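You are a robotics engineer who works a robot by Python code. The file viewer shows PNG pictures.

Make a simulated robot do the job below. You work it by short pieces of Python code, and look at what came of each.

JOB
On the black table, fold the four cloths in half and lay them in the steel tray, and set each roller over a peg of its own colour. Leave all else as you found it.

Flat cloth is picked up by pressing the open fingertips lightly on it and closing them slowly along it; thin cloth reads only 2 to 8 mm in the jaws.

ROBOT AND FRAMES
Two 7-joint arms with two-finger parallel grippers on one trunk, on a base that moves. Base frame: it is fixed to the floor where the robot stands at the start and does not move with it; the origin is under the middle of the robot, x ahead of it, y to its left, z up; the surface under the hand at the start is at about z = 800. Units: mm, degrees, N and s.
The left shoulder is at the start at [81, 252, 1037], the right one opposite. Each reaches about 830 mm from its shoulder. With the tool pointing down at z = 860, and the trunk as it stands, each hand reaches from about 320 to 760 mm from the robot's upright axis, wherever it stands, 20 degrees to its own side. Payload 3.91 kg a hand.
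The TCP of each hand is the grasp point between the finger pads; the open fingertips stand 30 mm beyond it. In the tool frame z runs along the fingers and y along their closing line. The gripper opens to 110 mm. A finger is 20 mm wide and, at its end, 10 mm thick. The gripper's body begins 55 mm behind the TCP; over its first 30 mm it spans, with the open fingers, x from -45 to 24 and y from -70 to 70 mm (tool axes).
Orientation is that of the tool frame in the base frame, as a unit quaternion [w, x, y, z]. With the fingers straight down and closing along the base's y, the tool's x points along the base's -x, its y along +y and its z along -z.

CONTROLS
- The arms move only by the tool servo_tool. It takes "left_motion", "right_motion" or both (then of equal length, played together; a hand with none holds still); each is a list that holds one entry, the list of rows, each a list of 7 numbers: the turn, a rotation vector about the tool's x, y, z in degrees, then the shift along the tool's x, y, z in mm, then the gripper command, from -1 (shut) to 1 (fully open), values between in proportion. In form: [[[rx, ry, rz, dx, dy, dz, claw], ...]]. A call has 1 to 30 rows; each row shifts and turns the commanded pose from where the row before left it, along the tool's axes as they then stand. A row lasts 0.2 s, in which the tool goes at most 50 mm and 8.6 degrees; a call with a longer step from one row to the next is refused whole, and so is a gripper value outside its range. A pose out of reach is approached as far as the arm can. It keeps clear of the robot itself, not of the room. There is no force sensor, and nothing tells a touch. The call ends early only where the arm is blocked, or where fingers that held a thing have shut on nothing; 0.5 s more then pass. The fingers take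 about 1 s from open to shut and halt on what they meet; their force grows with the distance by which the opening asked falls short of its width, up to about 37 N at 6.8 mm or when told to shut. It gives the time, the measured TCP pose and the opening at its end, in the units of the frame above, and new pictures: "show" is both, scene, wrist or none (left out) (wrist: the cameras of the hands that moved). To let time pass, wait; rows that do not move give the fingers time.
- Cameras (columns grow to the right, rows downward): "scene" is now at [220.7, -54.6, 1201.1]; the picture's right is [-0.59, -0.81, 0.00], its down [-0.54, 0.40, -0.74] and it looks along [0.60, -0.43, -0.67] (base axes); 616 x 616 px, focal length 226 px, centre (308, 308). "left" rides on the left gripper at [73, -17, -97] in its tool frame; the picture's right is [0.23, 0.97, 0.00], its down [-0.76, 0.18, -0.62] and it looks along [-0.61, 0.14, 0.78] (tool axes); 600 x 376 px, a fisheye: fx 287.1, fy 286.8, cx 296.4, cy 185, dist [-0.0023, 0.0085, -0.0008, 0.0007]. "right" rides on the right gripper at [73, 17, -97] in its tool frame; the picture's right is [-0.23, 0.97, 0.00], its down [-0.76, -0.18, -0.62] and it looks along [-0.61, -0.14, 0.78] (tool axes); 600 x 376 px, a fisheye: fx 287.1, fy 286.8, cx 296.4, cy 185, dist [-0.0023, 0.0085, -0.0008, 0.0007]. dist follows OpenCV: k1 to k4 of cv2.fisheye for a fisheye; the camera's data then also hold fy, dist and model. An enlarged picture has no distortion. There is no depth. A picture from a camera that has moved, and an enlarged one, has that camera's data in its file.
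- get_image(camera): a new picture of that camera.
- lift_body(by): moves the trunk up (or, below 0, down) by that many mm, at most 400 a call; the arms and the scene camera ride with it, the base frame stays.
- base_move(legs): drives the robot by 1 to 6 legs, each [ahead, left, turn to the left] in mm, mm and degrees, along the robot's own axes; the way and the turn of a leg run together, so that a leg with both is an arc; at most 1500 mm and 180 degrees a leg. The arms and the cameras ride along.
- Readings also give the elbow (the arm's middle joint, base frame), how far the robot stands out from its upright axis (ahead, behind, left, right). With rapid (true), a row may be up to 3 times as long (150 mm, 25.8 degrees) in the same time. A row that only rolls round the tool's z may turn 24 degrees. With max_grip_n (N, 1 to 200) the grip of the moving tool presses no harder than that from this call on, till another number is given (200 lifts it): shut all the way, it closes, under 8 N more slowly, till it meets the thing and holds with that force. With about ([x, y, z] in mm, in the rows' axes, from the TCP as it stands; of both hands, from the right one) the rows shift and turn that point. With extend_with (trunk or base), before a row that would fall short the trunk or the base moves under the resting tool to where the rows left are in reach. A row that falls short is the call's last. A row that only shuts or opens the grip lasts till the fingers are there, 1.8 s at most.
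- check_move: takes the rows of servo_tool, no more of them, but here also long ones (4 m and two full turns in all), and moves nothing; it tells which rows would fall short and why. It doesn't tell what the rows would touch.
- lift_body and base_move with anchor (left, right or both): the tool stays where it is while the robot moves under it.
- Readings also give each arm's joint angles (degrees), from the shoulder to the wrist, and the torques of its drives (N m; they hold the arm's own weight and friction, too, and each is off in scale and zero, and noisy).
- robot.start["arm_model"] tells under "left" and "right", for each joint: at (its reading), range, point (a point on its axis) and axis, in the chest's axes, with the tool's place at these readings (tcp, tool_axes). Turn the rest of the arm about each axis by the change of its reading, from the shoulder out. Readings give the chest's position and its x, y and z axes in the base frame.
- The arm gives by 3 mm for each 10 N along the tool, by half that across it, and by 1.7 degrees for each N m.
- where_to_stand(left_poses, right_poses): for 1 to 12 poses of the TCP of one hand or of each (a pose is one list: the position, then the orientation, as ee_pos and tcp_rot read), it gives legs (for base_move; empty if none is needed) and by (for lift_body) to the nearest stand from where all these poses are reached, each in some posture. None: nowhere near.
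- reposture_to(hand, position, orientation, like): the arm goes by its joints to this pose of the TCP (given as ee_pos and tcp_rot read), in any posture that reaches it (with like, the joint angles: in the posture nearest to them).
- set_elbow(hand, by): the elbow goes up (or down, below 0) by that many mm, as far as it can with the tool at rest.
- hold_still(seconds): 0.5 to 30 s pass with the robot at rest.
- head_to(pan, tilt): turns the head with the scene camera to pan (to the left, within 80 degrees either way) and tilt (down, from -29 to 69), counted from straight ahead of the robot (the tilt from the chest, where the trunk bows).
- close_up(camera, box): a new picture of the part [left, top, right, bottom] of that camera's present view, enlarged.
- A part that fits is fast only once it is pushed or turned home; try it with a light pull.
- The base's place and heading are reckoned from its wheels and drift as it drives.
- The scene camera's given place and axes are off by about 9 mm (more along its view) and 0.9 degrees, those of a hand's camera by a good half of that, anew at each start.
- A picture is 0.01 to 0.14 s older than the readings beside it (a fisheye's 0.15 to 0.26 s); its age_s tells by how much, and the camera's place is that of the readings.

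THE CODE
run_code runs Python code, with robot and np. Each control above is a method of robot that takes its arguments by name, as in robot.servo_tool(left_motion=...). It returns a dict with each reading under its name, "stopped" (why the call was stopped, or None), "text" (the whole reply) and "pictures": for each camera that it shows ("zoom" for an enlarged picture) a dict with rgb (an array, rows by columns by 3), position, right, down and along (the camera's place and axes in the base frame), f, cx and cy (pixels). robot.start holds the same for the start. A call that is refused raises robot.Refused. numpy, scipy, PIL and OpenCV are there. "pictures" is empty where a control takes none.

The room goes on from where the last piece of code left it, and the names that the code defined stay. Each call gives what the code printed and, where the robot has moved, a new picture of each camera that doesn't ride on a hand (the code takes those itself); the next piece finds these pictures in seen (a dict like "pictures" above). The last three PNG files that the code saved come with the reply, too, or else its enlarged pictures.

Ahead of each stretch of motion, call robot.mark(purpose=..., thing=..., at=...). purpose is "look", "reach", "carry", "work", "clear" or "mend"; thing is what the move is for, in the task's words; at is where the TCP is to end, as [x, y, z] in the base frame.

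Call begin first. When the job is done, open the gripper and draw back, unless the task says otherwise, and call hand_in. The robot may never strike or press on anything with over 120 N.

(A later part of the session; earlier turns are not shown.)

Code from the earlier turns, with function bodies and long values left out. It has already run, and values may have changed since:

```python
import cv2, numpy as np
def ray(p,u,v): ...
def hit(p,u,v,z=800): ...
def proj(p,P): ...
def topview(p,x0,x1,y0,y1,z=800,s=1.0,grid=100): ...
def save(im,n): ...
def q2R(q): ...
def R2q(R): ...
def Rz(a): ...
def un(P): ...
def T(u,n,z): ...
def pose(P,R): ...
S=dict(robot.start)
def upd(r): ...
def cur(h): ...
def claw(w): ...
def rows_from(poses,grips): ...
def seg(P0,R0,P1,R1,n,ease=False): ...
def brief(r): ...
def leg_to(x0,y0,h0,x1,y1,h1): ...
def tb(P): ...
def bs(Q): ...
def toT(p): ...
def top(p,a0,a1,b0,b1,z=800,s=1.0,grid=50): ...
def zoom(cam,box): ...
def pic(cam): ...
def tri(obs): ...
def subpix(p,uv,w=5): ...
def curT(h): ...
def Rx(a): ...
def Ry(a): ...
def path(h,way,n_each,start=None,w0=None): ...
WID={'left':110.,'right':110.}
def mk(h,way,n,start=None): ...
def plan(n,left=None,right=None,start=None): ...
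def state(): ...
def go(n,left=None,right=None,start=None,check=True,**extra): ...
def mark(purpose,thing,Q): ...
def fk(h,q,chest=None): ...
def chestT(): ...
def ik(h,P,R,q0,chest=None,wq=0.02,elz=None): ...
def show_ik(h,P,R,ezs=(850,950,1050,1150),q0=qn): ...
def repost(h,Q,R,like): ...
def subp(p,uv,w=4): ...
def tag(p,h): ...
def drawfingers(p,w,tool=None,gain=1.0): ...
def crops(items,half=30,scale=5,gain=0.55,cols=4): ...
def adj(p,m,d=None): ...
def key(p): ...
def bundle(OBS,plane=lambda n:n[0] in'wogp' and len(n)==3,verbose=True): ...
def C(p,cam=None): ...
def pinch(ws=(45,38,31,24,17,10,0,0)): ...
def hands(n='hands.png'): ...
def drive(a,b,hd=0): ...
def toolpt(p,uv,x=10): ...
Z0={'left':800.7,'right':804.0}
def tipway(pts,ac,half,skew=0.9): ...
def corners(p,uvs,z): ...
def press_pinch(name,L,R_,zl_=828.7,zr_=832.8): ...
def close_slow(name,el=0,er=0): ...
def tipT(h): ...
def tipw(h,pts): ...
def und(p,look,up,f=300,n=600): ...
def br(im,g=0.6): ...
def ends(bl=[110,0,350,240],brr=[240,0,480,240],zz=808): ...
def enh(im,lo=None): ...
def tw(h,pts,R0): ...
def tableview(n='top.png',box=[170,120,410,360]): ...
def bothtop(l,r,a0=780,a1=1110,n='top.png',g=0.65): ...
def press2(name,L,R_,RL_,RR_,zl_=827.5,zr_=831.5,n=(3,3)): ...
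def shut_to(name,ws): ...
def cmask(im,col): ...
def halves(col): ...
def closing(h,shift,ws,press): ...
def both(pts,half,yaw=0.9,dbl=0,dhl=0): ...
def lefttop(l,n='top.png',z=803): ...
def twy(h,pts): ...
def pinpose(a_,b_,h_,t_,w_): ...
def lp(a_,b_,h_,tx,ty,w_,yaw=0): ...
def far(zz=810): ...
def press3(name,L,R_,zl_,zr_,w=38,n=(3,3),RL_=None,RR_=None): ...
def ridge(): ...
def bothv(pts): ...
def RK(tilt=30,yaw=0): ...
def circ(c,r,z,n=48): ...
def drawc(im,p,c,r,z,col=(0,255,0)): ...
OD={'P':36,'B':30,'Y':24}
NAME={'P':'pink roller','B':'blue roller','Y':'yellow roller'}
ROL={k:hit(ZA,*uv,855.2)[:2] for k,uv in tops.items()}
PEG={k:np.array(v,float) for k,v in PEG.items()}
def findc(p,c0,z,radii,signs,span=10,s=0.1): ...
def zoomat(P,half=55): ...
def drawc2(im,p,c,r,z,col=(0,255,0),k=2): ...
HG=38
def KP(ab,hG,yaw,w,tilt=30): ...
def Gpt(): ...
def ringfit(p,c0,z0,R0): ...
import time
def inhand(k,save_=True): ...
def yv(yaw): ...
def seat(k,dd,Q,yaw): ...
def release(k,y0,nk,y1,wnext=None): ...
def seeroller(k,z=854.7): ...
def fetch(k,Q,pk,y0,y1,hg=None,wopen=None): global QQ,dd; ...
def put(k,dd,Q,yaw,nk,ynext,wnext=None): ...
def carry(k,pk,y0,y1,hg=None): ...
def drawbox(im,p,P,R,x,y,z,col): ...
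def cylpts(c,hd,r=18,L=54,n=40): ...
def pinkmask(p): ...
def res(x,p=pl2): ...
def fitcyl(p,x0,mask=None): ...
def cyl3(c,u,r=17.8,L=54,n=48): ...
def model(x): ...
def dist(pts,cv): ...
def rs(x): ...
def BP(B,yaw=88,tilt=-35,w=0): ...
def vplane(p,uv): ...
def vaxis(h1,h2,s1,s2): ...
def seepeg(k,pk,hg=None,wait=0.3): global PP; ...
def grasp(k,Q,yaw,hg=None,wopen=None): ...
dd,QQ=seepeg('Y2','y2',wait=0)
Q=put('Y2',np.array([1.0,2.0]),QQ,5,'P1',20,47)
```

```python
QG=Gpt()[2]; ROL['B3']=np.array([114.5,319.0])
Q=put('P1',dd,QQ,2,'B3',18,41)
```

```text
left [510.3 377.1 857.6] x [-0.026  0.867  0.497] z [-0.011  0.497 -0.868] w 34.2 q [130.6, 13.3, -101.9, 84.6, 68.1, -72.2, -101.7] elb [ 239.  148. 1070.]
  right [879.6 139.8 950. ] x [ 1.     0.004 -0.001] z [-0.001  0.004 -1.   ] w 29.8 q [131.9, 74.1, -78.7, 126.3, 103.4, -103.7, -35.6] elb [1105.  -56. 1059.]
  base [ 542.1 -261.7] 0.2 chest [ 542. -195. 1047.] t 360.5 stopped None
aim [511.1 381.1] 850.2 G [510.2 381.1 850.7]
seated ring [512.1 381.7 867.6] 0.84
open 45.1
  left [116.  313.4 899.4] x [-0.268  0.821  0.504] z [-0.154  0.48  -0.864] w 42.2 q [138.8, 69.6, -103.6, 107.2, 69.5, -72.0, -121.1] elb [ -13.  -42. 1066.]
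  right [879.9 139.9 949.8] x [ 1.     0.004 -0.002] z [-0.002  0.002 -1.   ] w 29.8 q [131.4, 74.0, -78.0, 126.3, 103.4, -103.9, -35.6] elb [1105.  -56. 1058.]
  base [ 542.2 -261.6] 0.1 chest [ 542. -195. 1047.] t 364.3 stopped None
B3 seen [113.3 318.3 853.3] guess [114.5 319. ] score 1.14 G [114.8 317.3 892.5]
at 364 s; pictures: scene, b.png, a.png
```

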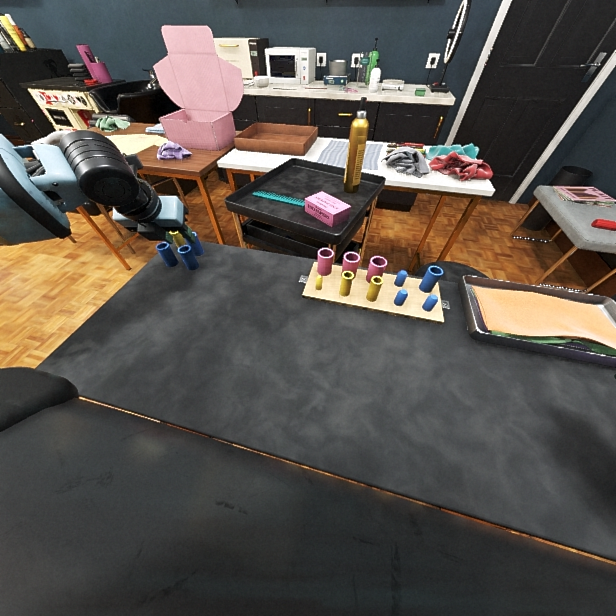

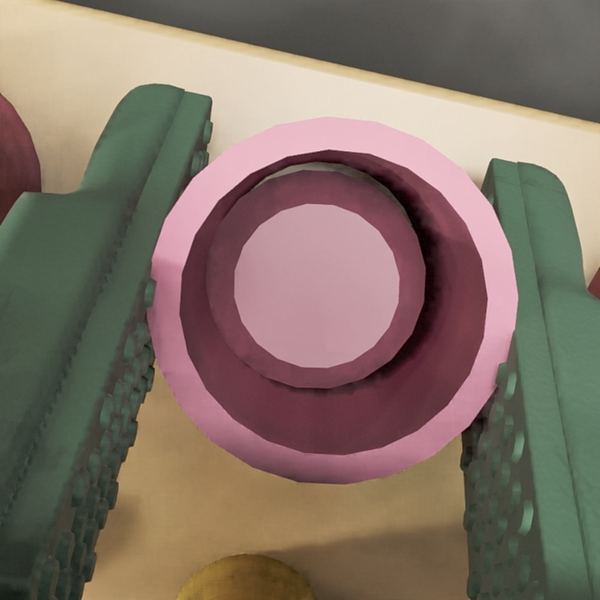

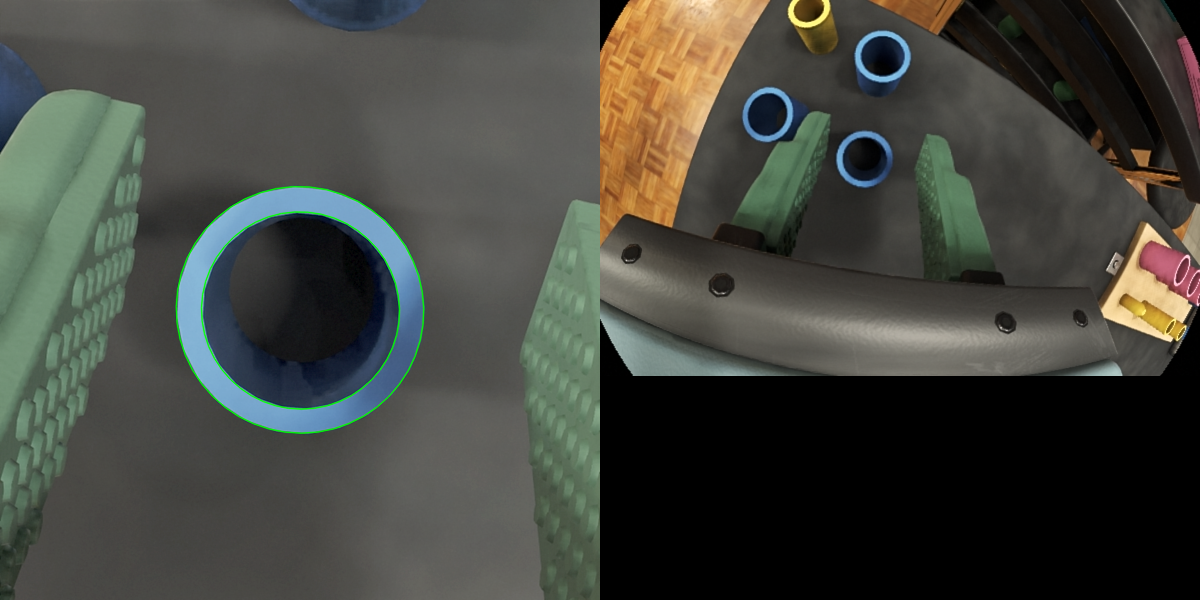

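```python
PEG['bf1']=np.array([632.4,384.2]); fetch('B3',Q,'bf1',18,-12,hg=HG-1,wopen=41)
```

```text
left [112.8 314.7 844.9] x [-0.269  0.824  0.498] z [-0.156  0.473 -0.867] w 42.2 q [135.1, 69.1, -108.4, 106.3, 65.3, -65.3, -118.1] elb [ -12.  -38. 1055.]
  right [879.8 140.  949.9] x [ 1.     0.004 -0.003] z [-0.003  0.004 -1.   ] w 29.8 q [131.4, 74.0, -78.0, 126.3, 103.4, -104.0, -35.6] elb [1105.  -56. 1058.]
  base [ 542.2 -261.6] 0.1 chest [ 542. -195. 1047.] t 365.6 stopped None
grip 28.2 None G [111.8 318.5 837.9] ring [113.6 318.1 855. ] in tool [ 7.7  1.7 -7.4]
  left [629.6 380.8 899.9] x [0.186 0.846 0.499] z [ 0.102  0.489 -0.866] w 28.2 q [133.2, -3.3, -98.2, 66.7, 75.6, -70.3, -118.3] elb [ 335.  148. 1081.]
  right [879.8 140.  949.9] x [ 1.     0.004 -0.002] z [-0.002  0.002 -1.   ] w 29.8 q [132.0, 73.9, -77.6, 126.1, 103.9, -104.5, -35.5] elb [1104.  -55. 1055.]
  base [ 542.2 -261.6] 0.1 chest [ 542. -194. 1043.] t 371.5 stopped None
w 28.2 G [630.4 384.7 893. ] roller [632.6 383.8 908.2] 0.74 in tool [ 7.2  2.2 -5.4] peg [631.9 384.3] 0.17 guess [632.4 384.2] shift [-0.7  0.5]
at 371 s; pictures: scene, a.png
```

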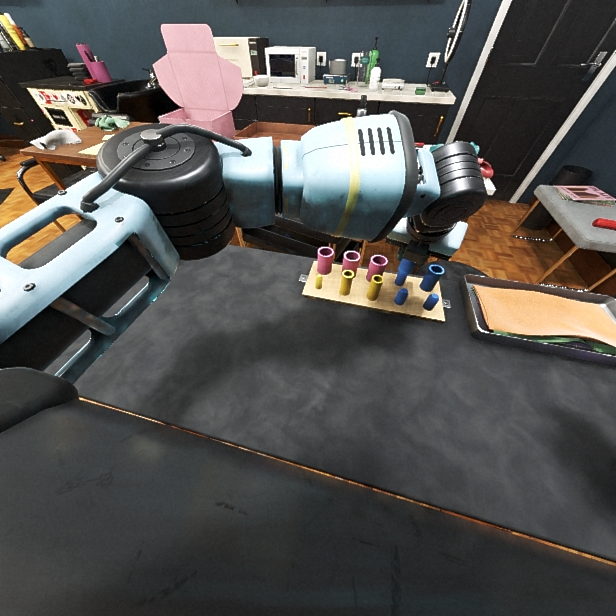

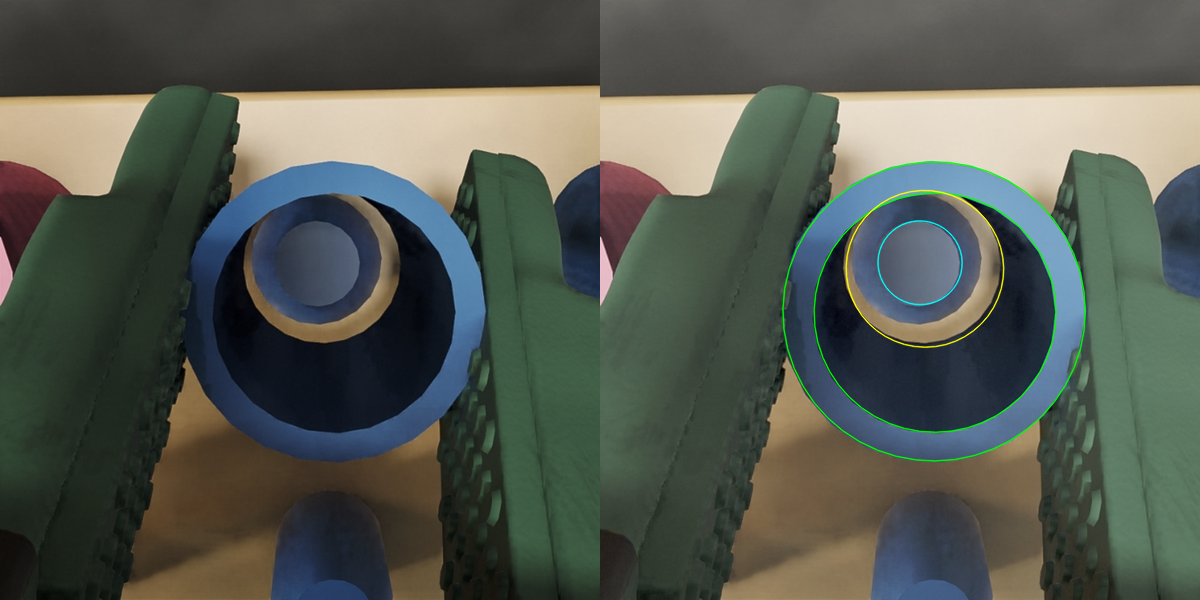

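```python
QG=Gpt()[2]; ROL['B1']=np.array([54.5,315.3])
Q=put('B3',dd+[0,-0.3],QQ+[0,0,0.5],-12,'B1',20,41)
```

```text
left [629.5 380.9 859.2] x [0.175 0.847 0.502] z [ 0.104  0.491 -0.865] w 28.2 q [129.7, -3.5, -101.6, 67.0, 72.9, -66.4, -115.3] elb [ 337.  150. 1064.]
  right [879.9 139.9 949.9] x [ 1.     0.004 -0.003] z [-0.003  0.004 -1.   ] w 29.8 q [131.5, 74.0, -78.0, 126.3, 103.4, -104.0, -35.6] elb [1105.  -56. 1058.]
  base [ 542.2 -261.6] 0.1 chest [ 542. -195. 1047.] t 373.0 stopped None
aim [629.7 384.9] 851.3 G [630.3 384.8 852.3]
seated ring [632.2 383.9 867.6] 0.81
open 39.4
  left [ 55.1 311.7 901.7] x [-0.295  0.814  0.501] z [-0.168  0.472 -0.865] w 39.4 q [139.3, 74.2, -103.4, 101.6, 71.8, -70.3, -129.8] elb [ -23.  -66. 1060.]
  right [880.1 140.  949.8] x [ 1.     0.004 -0.002] z [-0.002  0.002 -1.   ] w 29.8 q [131.5, 74.0, -78.0, 126.2, 103.5, -104.0, -35.6] elb [1105.  -56. 1057.]
  base [ 542.2 -261.6] 0.1 chest [ 542. -195. 1046.] t 377.7 stopped None
B1 seen [ 56.7 316.  854.5] guess [ 54.5 315.3] score 1.05 G [ 53.8 315.5 894.8]
at 378 s; pictures: scene, b.png, a.png
```

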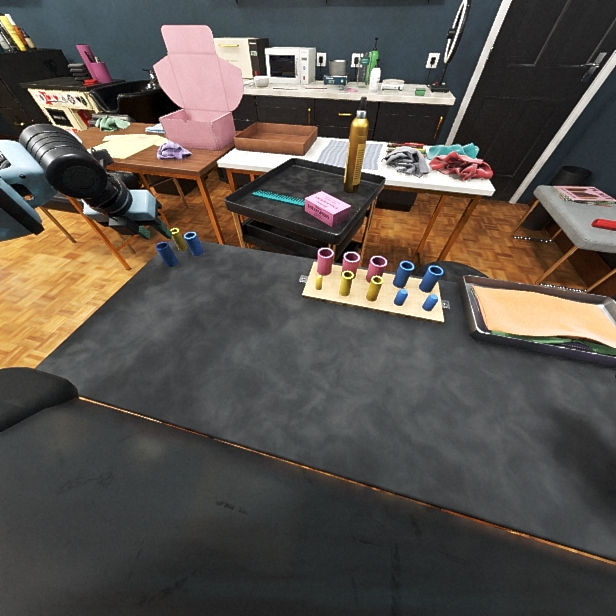

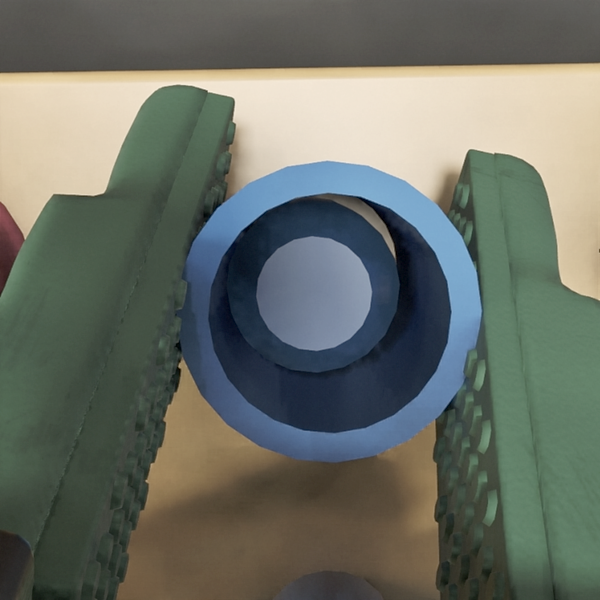

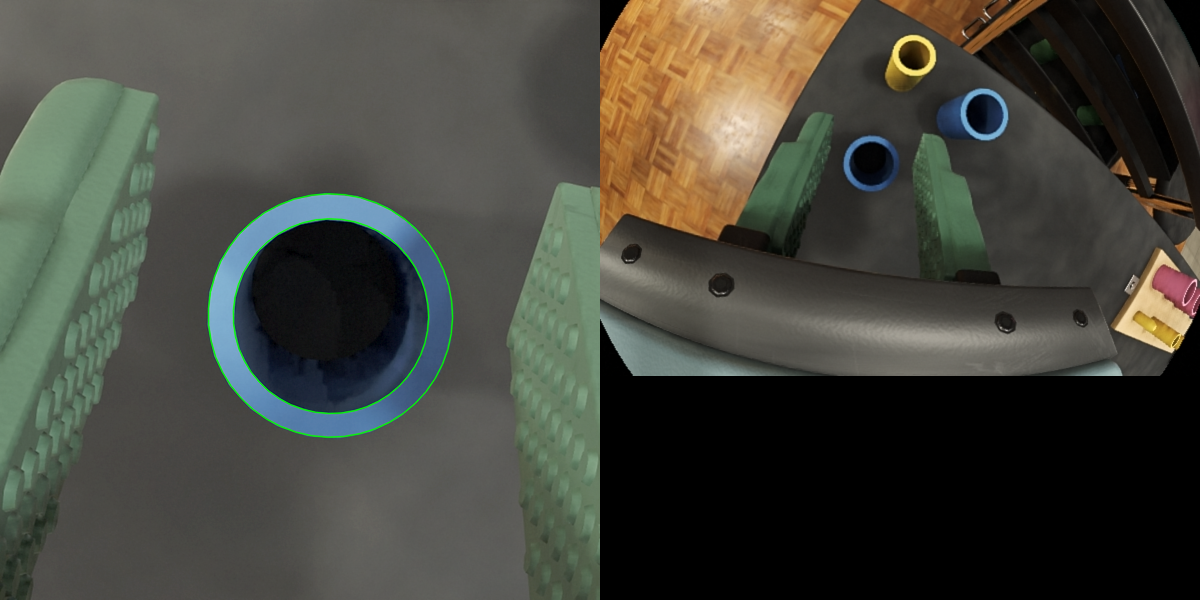

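```python
PEG['bn2']=np.array([693.6,324.6]); fetch('B1',Q,'bn2',20,-18,wopen=41)
```

```text
left [ 57.1 312.  845.3] x [-0.295  0.813  0.501] z [-0.171  0.471 -0.865] w 39.4 q [133.0, 73.8, -106.3, 101.7, 66.8, -62.9, -125.7] elb [ -22.  -62. 1050.]
  right [879.8 140.  949.8] x [ 1.     0.004 -0.002] z [-0.002  0.002 -1.   ] w 29.8 q [131.0, 74.1, -78.3, 126.3, 103.0, -103.6, -35.7] elb [1105.  -56. 1060.]
  base [ 542.2 -261.6] 0.1 chest [ 542. -195. 1049.] t 379.1 stopped None
grip 29.4 None G [ 55.9 315.8 838.3] ring [ 57.5 315.9 855.1] in tool [ 8.   1.5 -6.8]
  left [690.6 324.4 902.8] x [0.26  0.827 0.499] z [ 0.155  0.474 -0.867] w 29.4 q [133.6, -8.8, -97.2, 70.6, 75.0, -71.1, -114.1] elb [ 368.  140. 1087.]
  right [879.8 140.1 949.8] x [ 1.     0.004 -0.002] z [-0.002  0.002 -1.   ] w 29.8 q [131.4, 74.0, -78.0, 126.3, 103.4, -104.0, -35.6] elb [1105.  -56. 1058.]
  base [ 542.2 -261.6] 0.1 chest [ 542. -195. 1047.] t 385.2 stopped None
w 29.4 G [691.9 328.2 895.9] roller [693.8 327.8 912.9] 0.82 in tool [ 8.6  2.1 -6.7] peg [695.6 325.1] 0.16 guess [693.6 324.6] shift [ 1.8 -2.7]
at 385 s; pictures: scene, a.png
```

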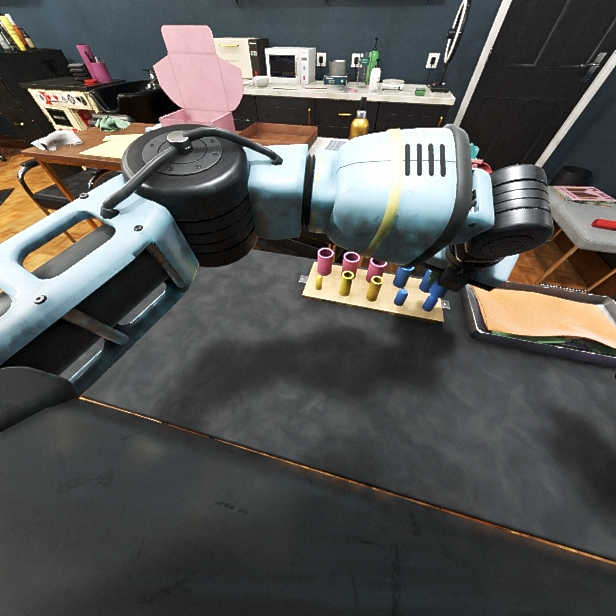

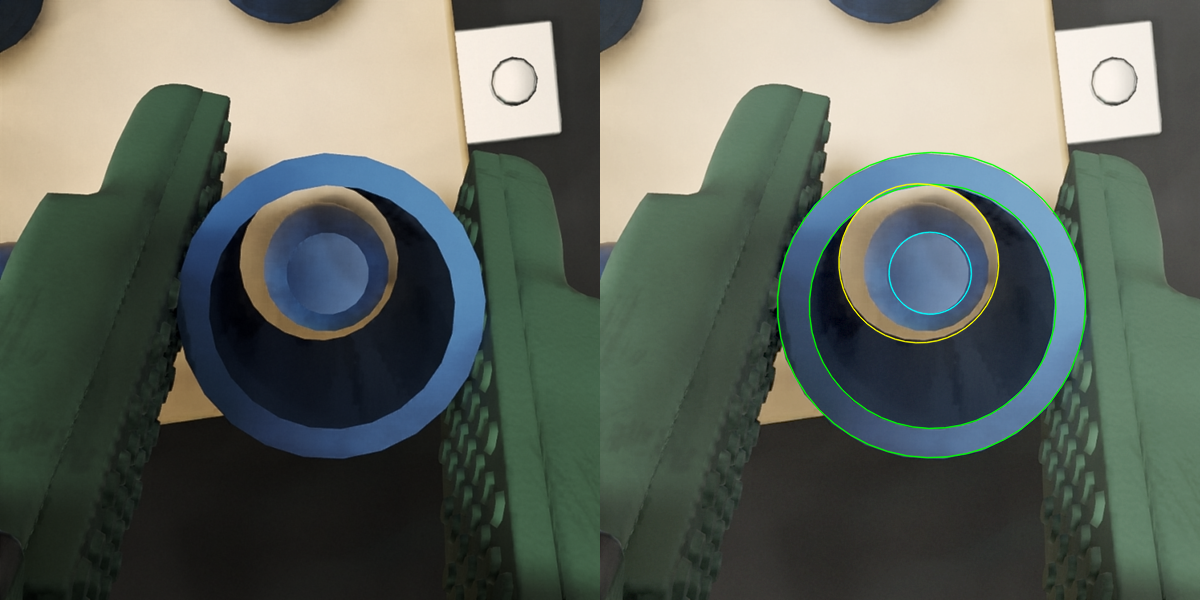

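```python
QG=Gpt()[2]; ROL['B2']=np.array([96.5,372.8])
Q=put('B1',dd+[-0.3,-0.3],QQ,-18,'B2',40,41)
```

```text
left [690.5 321.5 857.9] x [0.268 0.824 0.499] z [ 0.157  0.474 -0.867] w 29.4 q [129.4, -8.9, -99.9, 71.5, 71.0, -68.3, -112.0] elb [ 368.  144. 1062.]
  right [879.4 139.8 950.3] x [ 1.     0.004 -0.001] z [-0.001  0.004 -1.   ] w 29.8 q [131.4, 74.0, -78.0, 126.3, 103.4, -104.0, -35.6] elb [1105.  -56. 1058.]
  base [ 542.1 -261.7] 0.2 chest [ 542. -195. 1047.] t 386.6 stopped None
aim [693.4 325.2] 849.9 G [691.7 325.3 851. ]
seated ring [693.8 325.  868.2] 0.87
open 39.4
  left [ 98.7 369.  902.6] x [-0.555  0.663  0.502] z [-0.324  0.382 -0.865] w 39.4 q [139.9, 56.7, -107.5, 90.2, 69.5, -77.5, -104.4] elb [  27.   19. 1084.]
  right [880.2 140.  950. ] x [ 1.     0.004 -0.002] z [-0.002  0.002 -1.   ] w 29.8 q [131.5, 74.0, -77.9, 126.2, 103.5, -104.1, -35.6] elb [1104.  -55. 1057.]
  base [ 542.2 -261.6] 0.1 chest [ 542. -195. 1046.] t 391.3 stopped None
B2 seen [ 92.7 373.3 853.3] guess [ 96.5 372.8] score 1.16 G [ 96.1 372.  895.7]
at 391 s; pictures: scene, b.png, a.png
```

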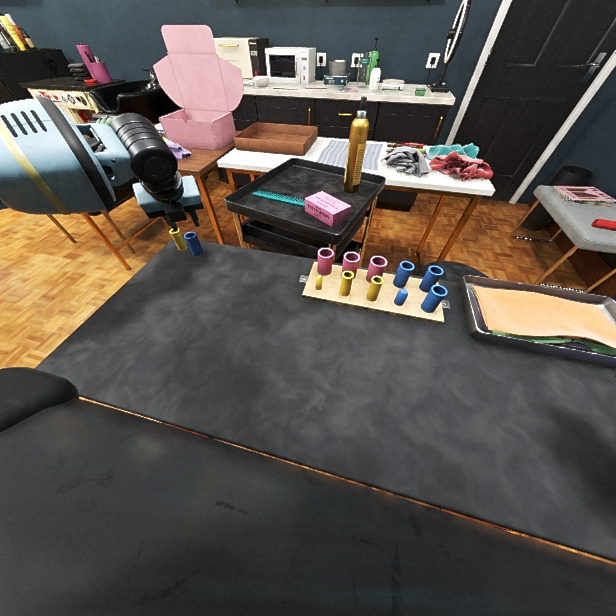

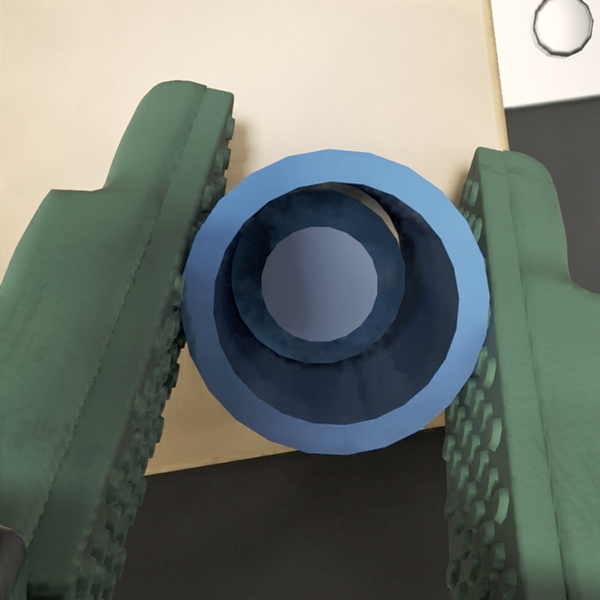

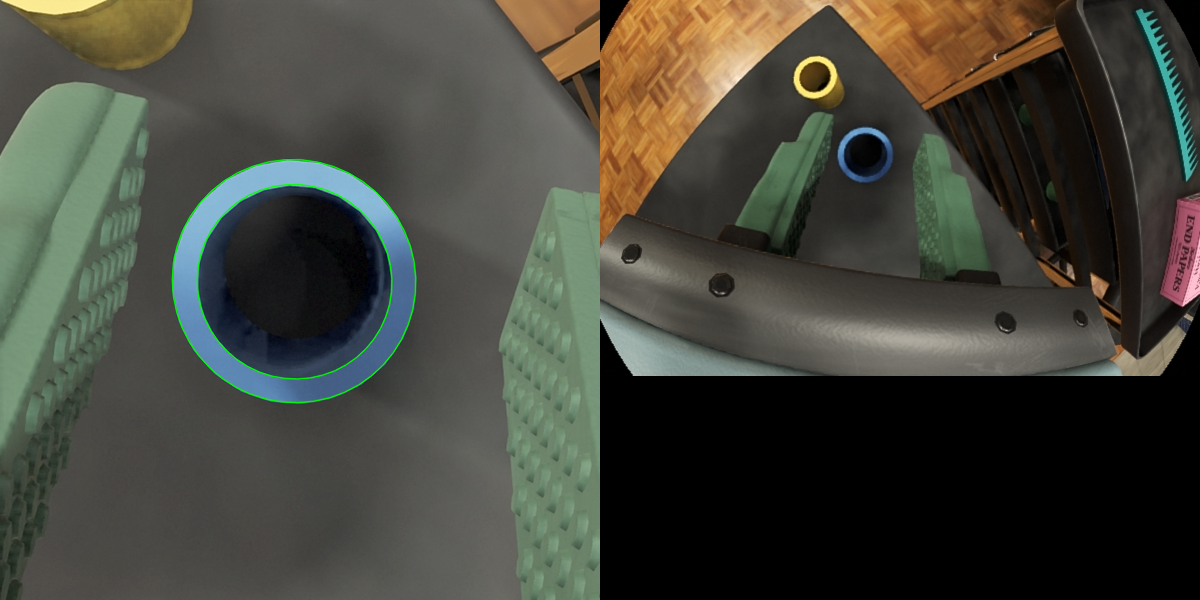

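```python
PEG['bn1']=np.array([634.5,322.5]); fetch('B2',Q,'bn1',40,-10,hg=HG-1,wopen=41)
```

```text
left [ 94.9 369.8 845.1] x [-0.553  0.664  0.503] z [-0.328  0.381 -0.864] w 39.4 q [133.6, 56.8, -108.4, 89.8, 65.3, -72.1, -101.3] elb [  26.   23. 1061.]
  right [880.2 140.  950. ] x [ 1.     0.004 -0.002] z [-0.002  0.002 -1.   ] w 29.8 q [131.5, 74.0, -77.9, 126.2, 103.5, -104.1, -35.6] elb [1104.  -55. 1057.]
  base [ 542.2 -261.6] 0.1 chest [ 542. -195. 1046.] t 392.7 stopped None
grip 28.5 None G [ 92.2 372.8 838.3] ring [ 94.5 372.1 854.9] in tool [ 6.6  1.4 -7.4]
  left [632.2 318.2 901. ] x [0.154 0.852 0.5  ] z [ 0.089  0.492 -0.866] w 28.5 q [135.2, -0.2, -98.8, 82.8, 73.2, -74.2, -103.3] elb [ 318.  147. 1097.]
  right [880.1 140.1 950. ] x [ 1.     0.004 -0.002] z [-0.002  0.002 -1.   ] w 29.8 q [131.4, 74.0, -78.0, 126.3, 103.4, -104.0, -35.6] elb [1105.  -56. 1058.]
  base [ 542.2 -261.6] 0.1 chest [ 542. -195. 1047.] t 398.5 stopped None
w 28.5 G [632.9 322.1 894.1] roller [634.7 320.4 910.4] 0.93 in tool [ 7.   2.1 -6.8] peg [633.4 322.6] 0.14 guess [634.5 322.5] shift [-1.3  2.1]
at 398 s; pictures: scene, a.png
```

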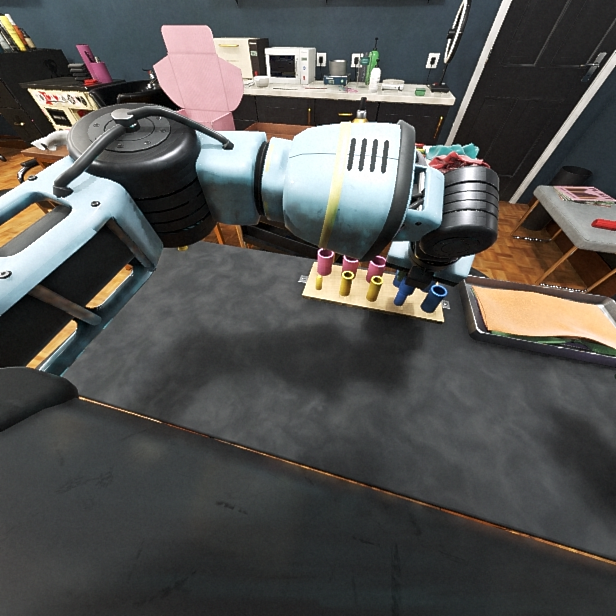

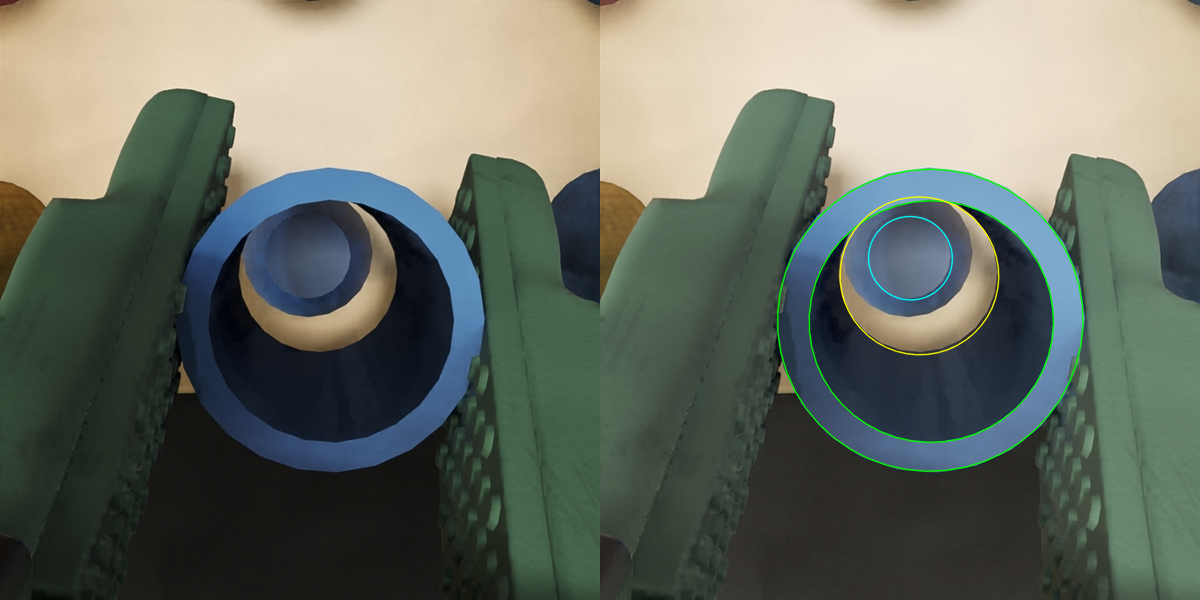

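```python
QG=Gpt()[2]; ROL['Y1']=np.array([42.0,379.5])
Q=put('B2',dd+[0,-0.2],QQ,-10,'Y1',28,36)
```

```text
left [630.8 320.2 858.2] x [0.146 0.854 0.5  ] z [ 0.083  0.493 -0.866] w 28.5 q [131.2, -0.5, -101.4, 82.6, 69.1, -71.9, -101.1] elb [ 320.  150. 1073.]
  right [880.2 140.1 950. ] x [ 1.     0.004 -0.003] z [-0.003  0.004 -1.   ] w 29.8 q [131.4, 74.0, -78.0, 126.3, 103.4, -104.0, -35.6] elb [1105.  -56. 1058.]
  base [ 542.2 -261.6] 0.1 chest [ 542. -195. 1047.] t 399.9 stopped None
aim [631.6 324.1] 850.7 G [631.4 324.2 851.3]
seated ring [633.1 322.8 867.8] 0.91
open 38.7
  left [ 44.4 377.1 900.6] x [-0.403  0.765  0.503] z [-0.237  0.443 -0.864] w 35.5 q [137.8, 62.1, -105.1, 84.3, 72.8, -68.9, -126.4] elb [   8.   -4. 1072.]
  right [880.2 140.1 949.9] x [ 1.     0.004 -0.002] z [-0.002  0.002 -1.   ] w 29.8 q [129.9, 73.9, -76.3, 126.3, 103.2, -104.4, -35.5] elb [1104.  -55. 1056.]
  base [ 542.2 -261.6] 0.1 chest [ 542. -195. 1047.] t 404.5 stopped None
Y1 seen [ 42.9 379.4 853.2] guess [ 42.  379.5] score 1.17 G [ 42.5 380.6 893.7]
at 404 s; pictures: scene, b.png, a.png
```

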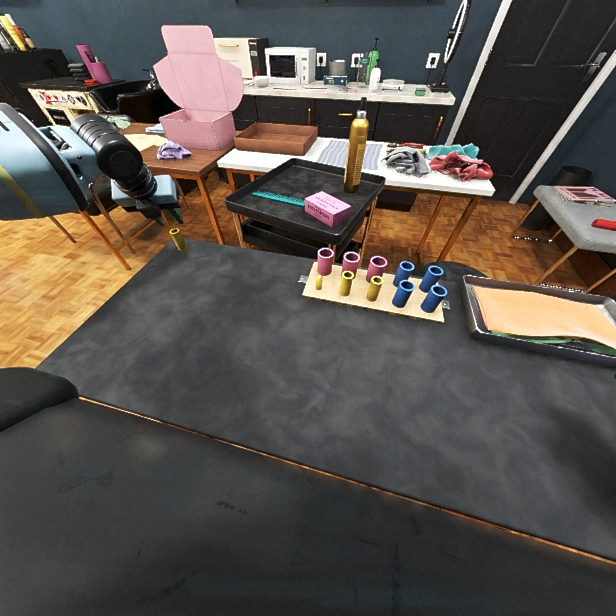

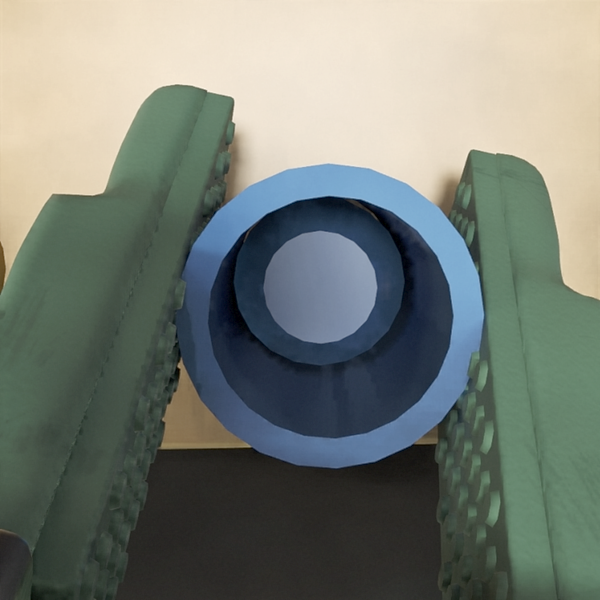

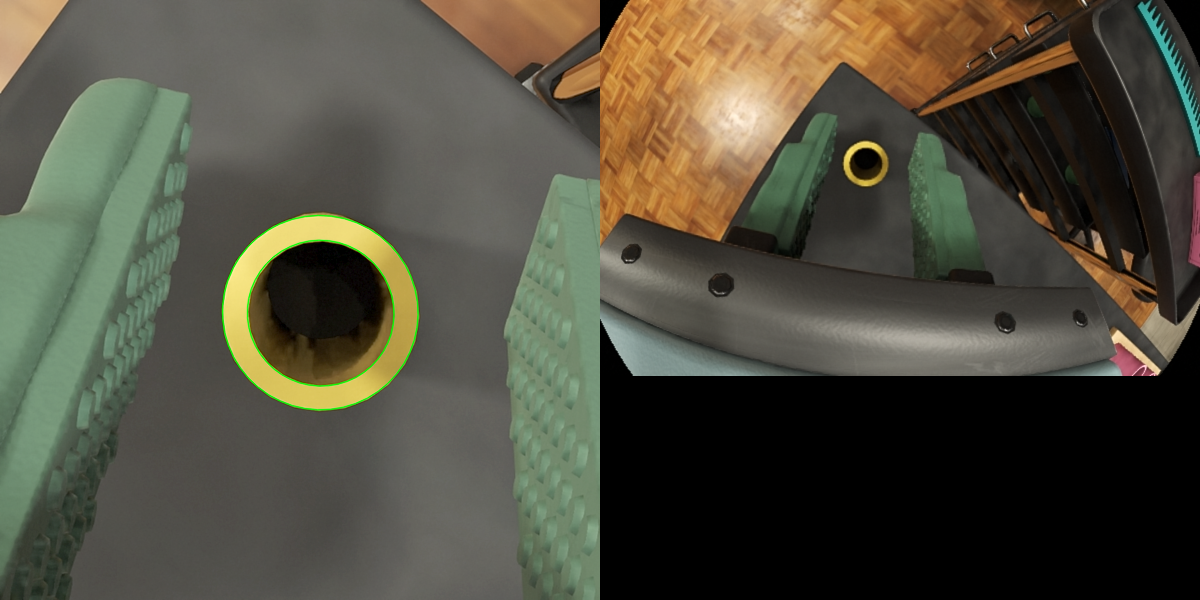

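```python
PEG['y1']=np.array([452.2,319.6]); fetch('Y1',Q,'y1',28,0,hg=HG-1,wopen=36)
```

```text
left [ 43.8 375.9 844.6] x [-0.406  0.769  0.494] z [-0.229  0.437 -0.87 ] w 35.5 q [132.9, 62.0, -107.7, 84.2, 70.6, -62.4, -123.5] elb [   8.   -2. 1056.]
  right [880.2 140.1 949.9] x [ 1.     0.004 -0.002] z [-0.002  0.002 -1.   ] w 29.8 q [129.8, 73.9, -76.3, 126.3, 103.2, -104.4, -35.5] elb [1104.  -55. 1056.]
  base [ 542.2 -261.6] 0.1 chest [ 542. -195. 1047.] t 406.0 stopped None
grip 23.7 None G [ 41.9 379.3 838.1] ring [ 43.8 378.6 855.3] in tool [ 7.2  1.4 -7.7]
  left [451.4 316.9 900.5] x [-0.003  0.864  0.503] z [-0.003  0.503 -0.864] w 23.4 q [137.7, 27.0, -101.9, 106.0, 70.2, -76.0, -97.2] elb [ 163.  121. 1105.]
  right [880.2 140.2 949.8] x [ 1.     0.004 -0.002] z [-0.002  0.002 -1.   ] w 29.8 q [129.8, 73.9, -76.4, 126.3, 103.2, -104.3, -35.5] elb [1104.  -55. 1056.]
  base [ 542.2 -261.6] 0.1 chest [ 542. -195. 1047.] t 411.1 stopped None
w 23.4 G [451.3 320.9 893.6] roller [453.  319.3 910.2] 1.07 in tool [ 7.   1.6 -7.1] peg [454.1 320.4] 0.16 guess [452.2 319.6] shift [1.1 1. ]
at 411 s; pictures: scene, a.png
```

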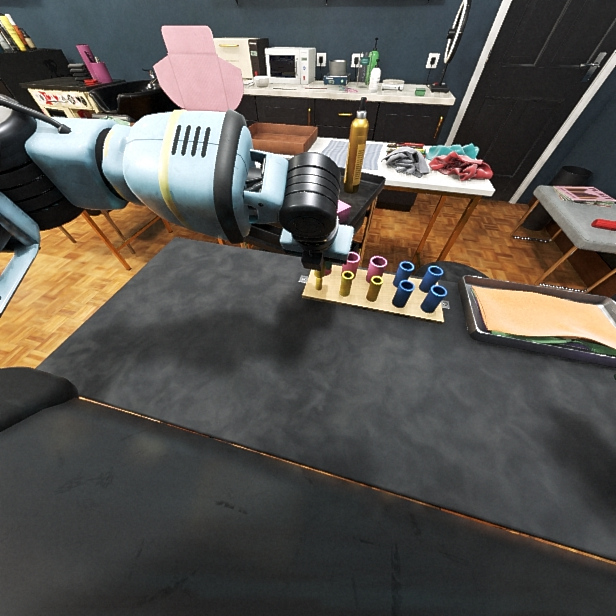

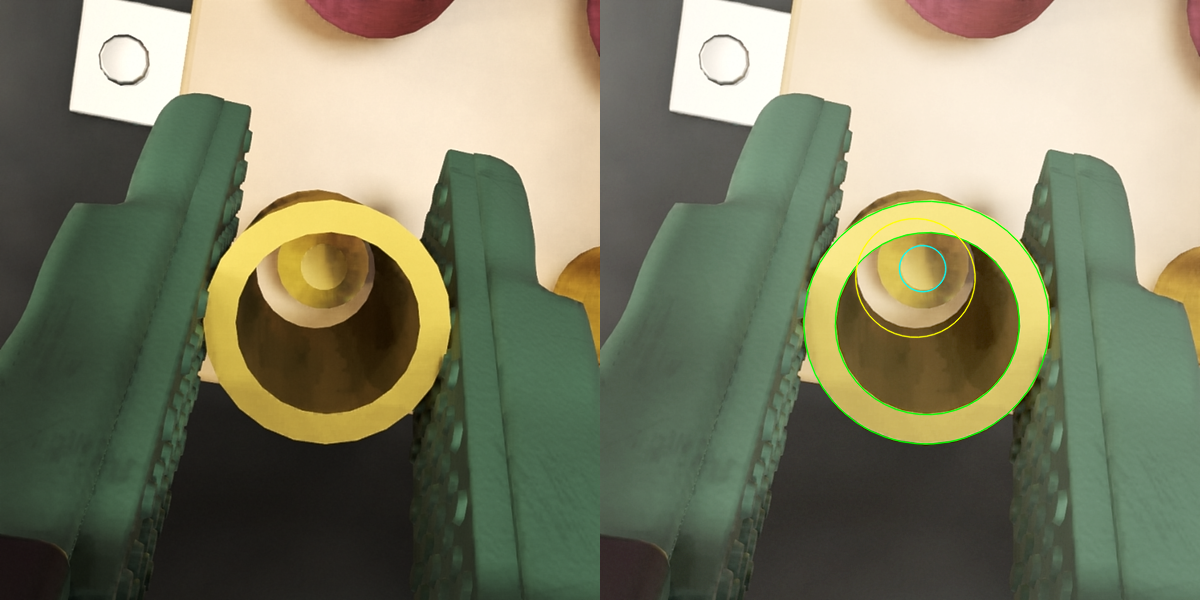

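```python
QG=Gpt()[2]
put('Y1',np.array([1.0,0.3]),QQ,0,None,0)
G=Gpt(); c=G[:2]; h0=G[2]-Z0['left']
if S['left_width']>30:
    mark('clear','yellow roller',KP((360,190),170,5,0)[0])
    Pr,Rr=curT('right')
    go([2,2,4],left=[KP(c,h0+42,0,33),KP(c+[-12,-35],h0+80,0,50),KP((360,190),170,5,110)],right=[(Pr,Rr,50),(Pr,Rr,70),(Pr,Rr,110)])
time.sleep(0.3)
zB=tag(zoom('scene',[295,210,455,370]),'scene'); zT=tag(zoom('scene',[450,235,616,401]),'scene')
save(np.hstack([br(zB['rgb'],0.8),br(zT['rgb'],0.8)]),'a.png'); l,r=hands()
```

```text
left [451.6 317.  857.2] x [0.004 0.864 0.503] z [ 0.002  0.503 -0.864] w 23.4 q [133.4, 26.7, -104.2, 106.1, 64.9, -73.5, -95.2] elb [ 164.  126. 1081.]
  right [880.2 140.2 950. ] x [ 1.     0.004 -0.002] z [-0.002  0.002 -1.   ] w 29.8 q [129.8, 73.9, -76.3, 126.3, 103.2, -104.4, -35.5] elb [1104.  -55. 1056.]
  base [ 542.2 -261.6] 0.1 chest [ 542. -195. 1047.] t 412.5 stopped None
aim [452.3 321.2] 850.4 G [451.6 321.  850.3]
seated ring [453.7 319.7 867.1] 0.97
open 33.6
  left [360.3 185.7 978.6] x [-0.081  0.863  0.499] z [-0.042  0.497 -0.867] w 109.4 q [150.4, 47.3, -95.1, 134.7, 83.0, -88.5, -88.0] elb [  64.   41. 1143.]
  right [880.4 140.4 950. ] x [ 1.     0.004 -0.004] z [-0.004  0.001 -1.   ] w 110.1 q [130.0, 73.9, -76.2, 126.1, 103.4, -104.5, -35.6] elb [1105.  -55. 1055.]
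  base [ 542.1 -261.7] 0.1 chest [ 542. -195. 1046.] t 415.2 stopped None
at 415 s; pictures: scene, b.png, a.png, hands.png
```

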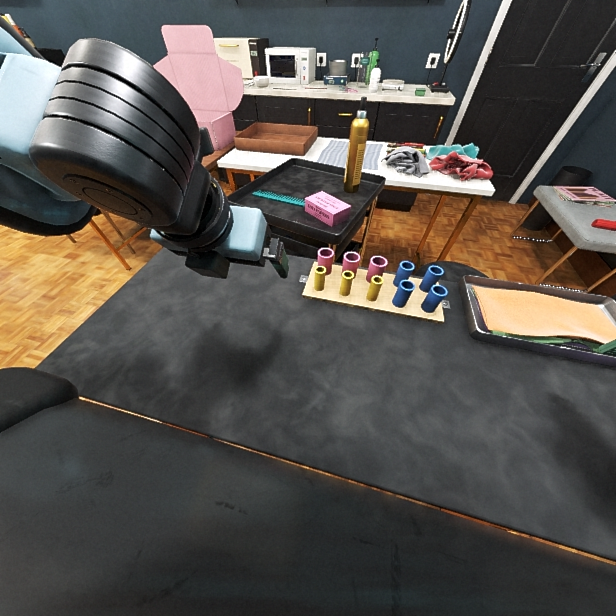

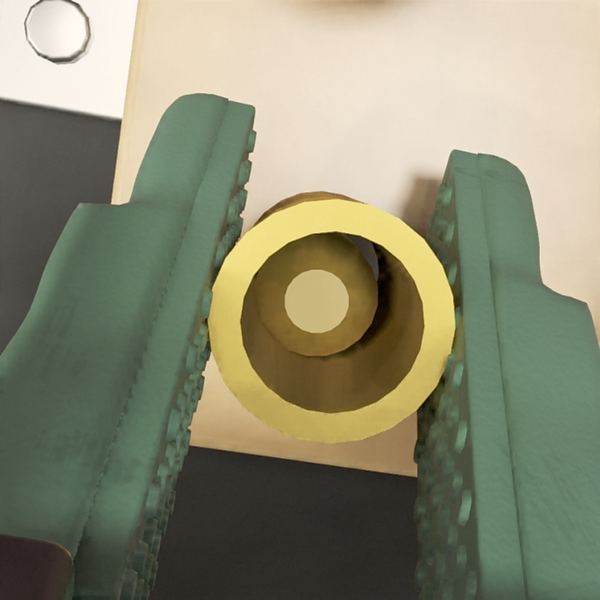

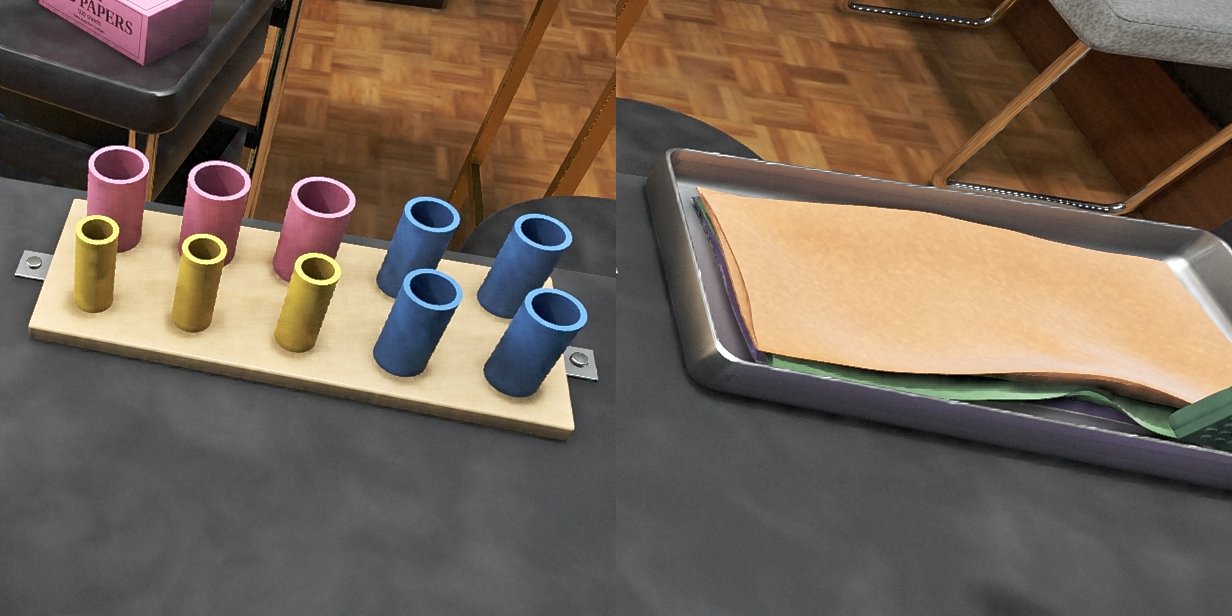

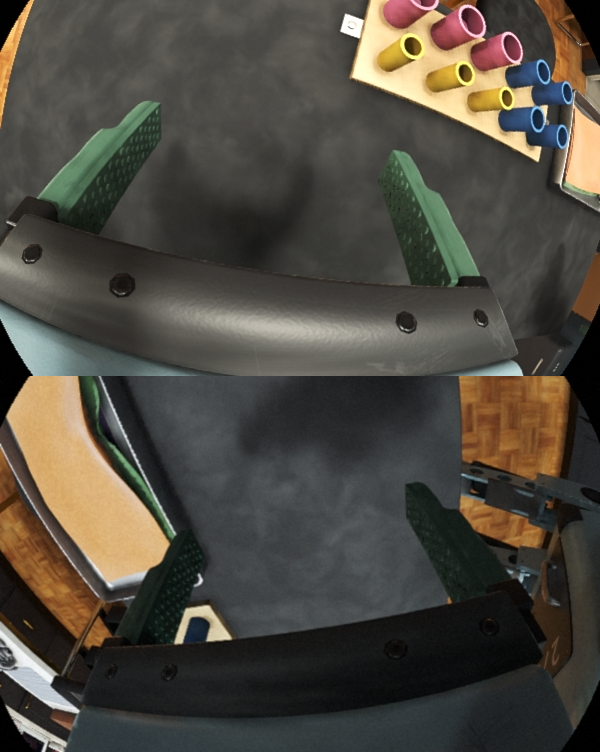

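```python
ZB=C(zB)
tp={'p1':(118,164),'p2':(218,179),'p3':(323,197),'bf1':(432,215),'bf2':(542,233),'y1':(97,230),'y2':(204,249),'y3':(317,269),'bn1':(432,290),'bn2':(555,310)}
for k,uv in tp.items():
    d=ray(ZB,*uv); o=ZB['position']; t=((PEG[k]-o[:2])@d[:2])/(d[:2]@d[:2]); X=o+t*d; print(k,X.round(1),'off',np.linalg.norm(X[:2]-PEG[k]).round(1))
zr=tag(zoom('right',[0,0,240,240]),'right'); save(br(zr['rgb'],0.8),'a.png')
```

```text
p1 [452.7 379.9 868.5] off 3.6
p2 [512.2 382.  868.5] off 1.2
p3 [572.8 382.5 868.3] off 2.3
bf1 [633.5 383.9 867.9] off 1.1
bf2 [692.7 385.5 867.4] off 0.8
y1 [454.1 320.  868.2] off 2.0
y2 [513.6 320.9 868.1] off 1.8
y3 [574.2 322.1 867.8] off 1.7
bn1 [633.5 322.8 867.5] off 1.1
bn2 [694.1 324.4 868.1] off 0.6
at 415 s; pictures: a.png
```

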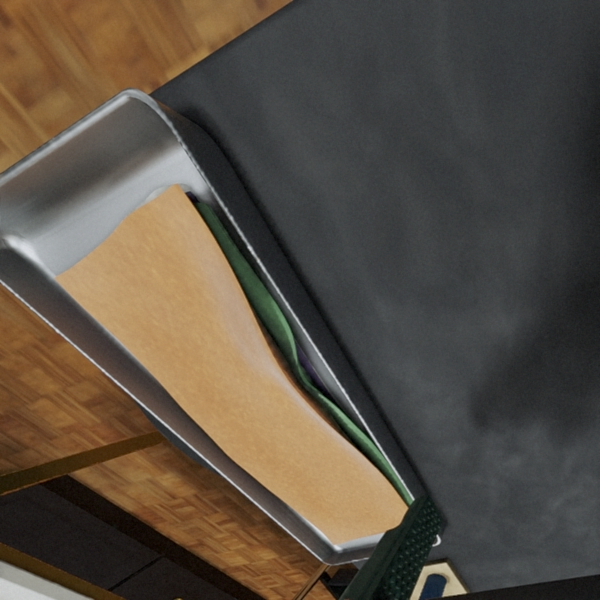

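Request:
hand_in()

```text
Handed in.
```

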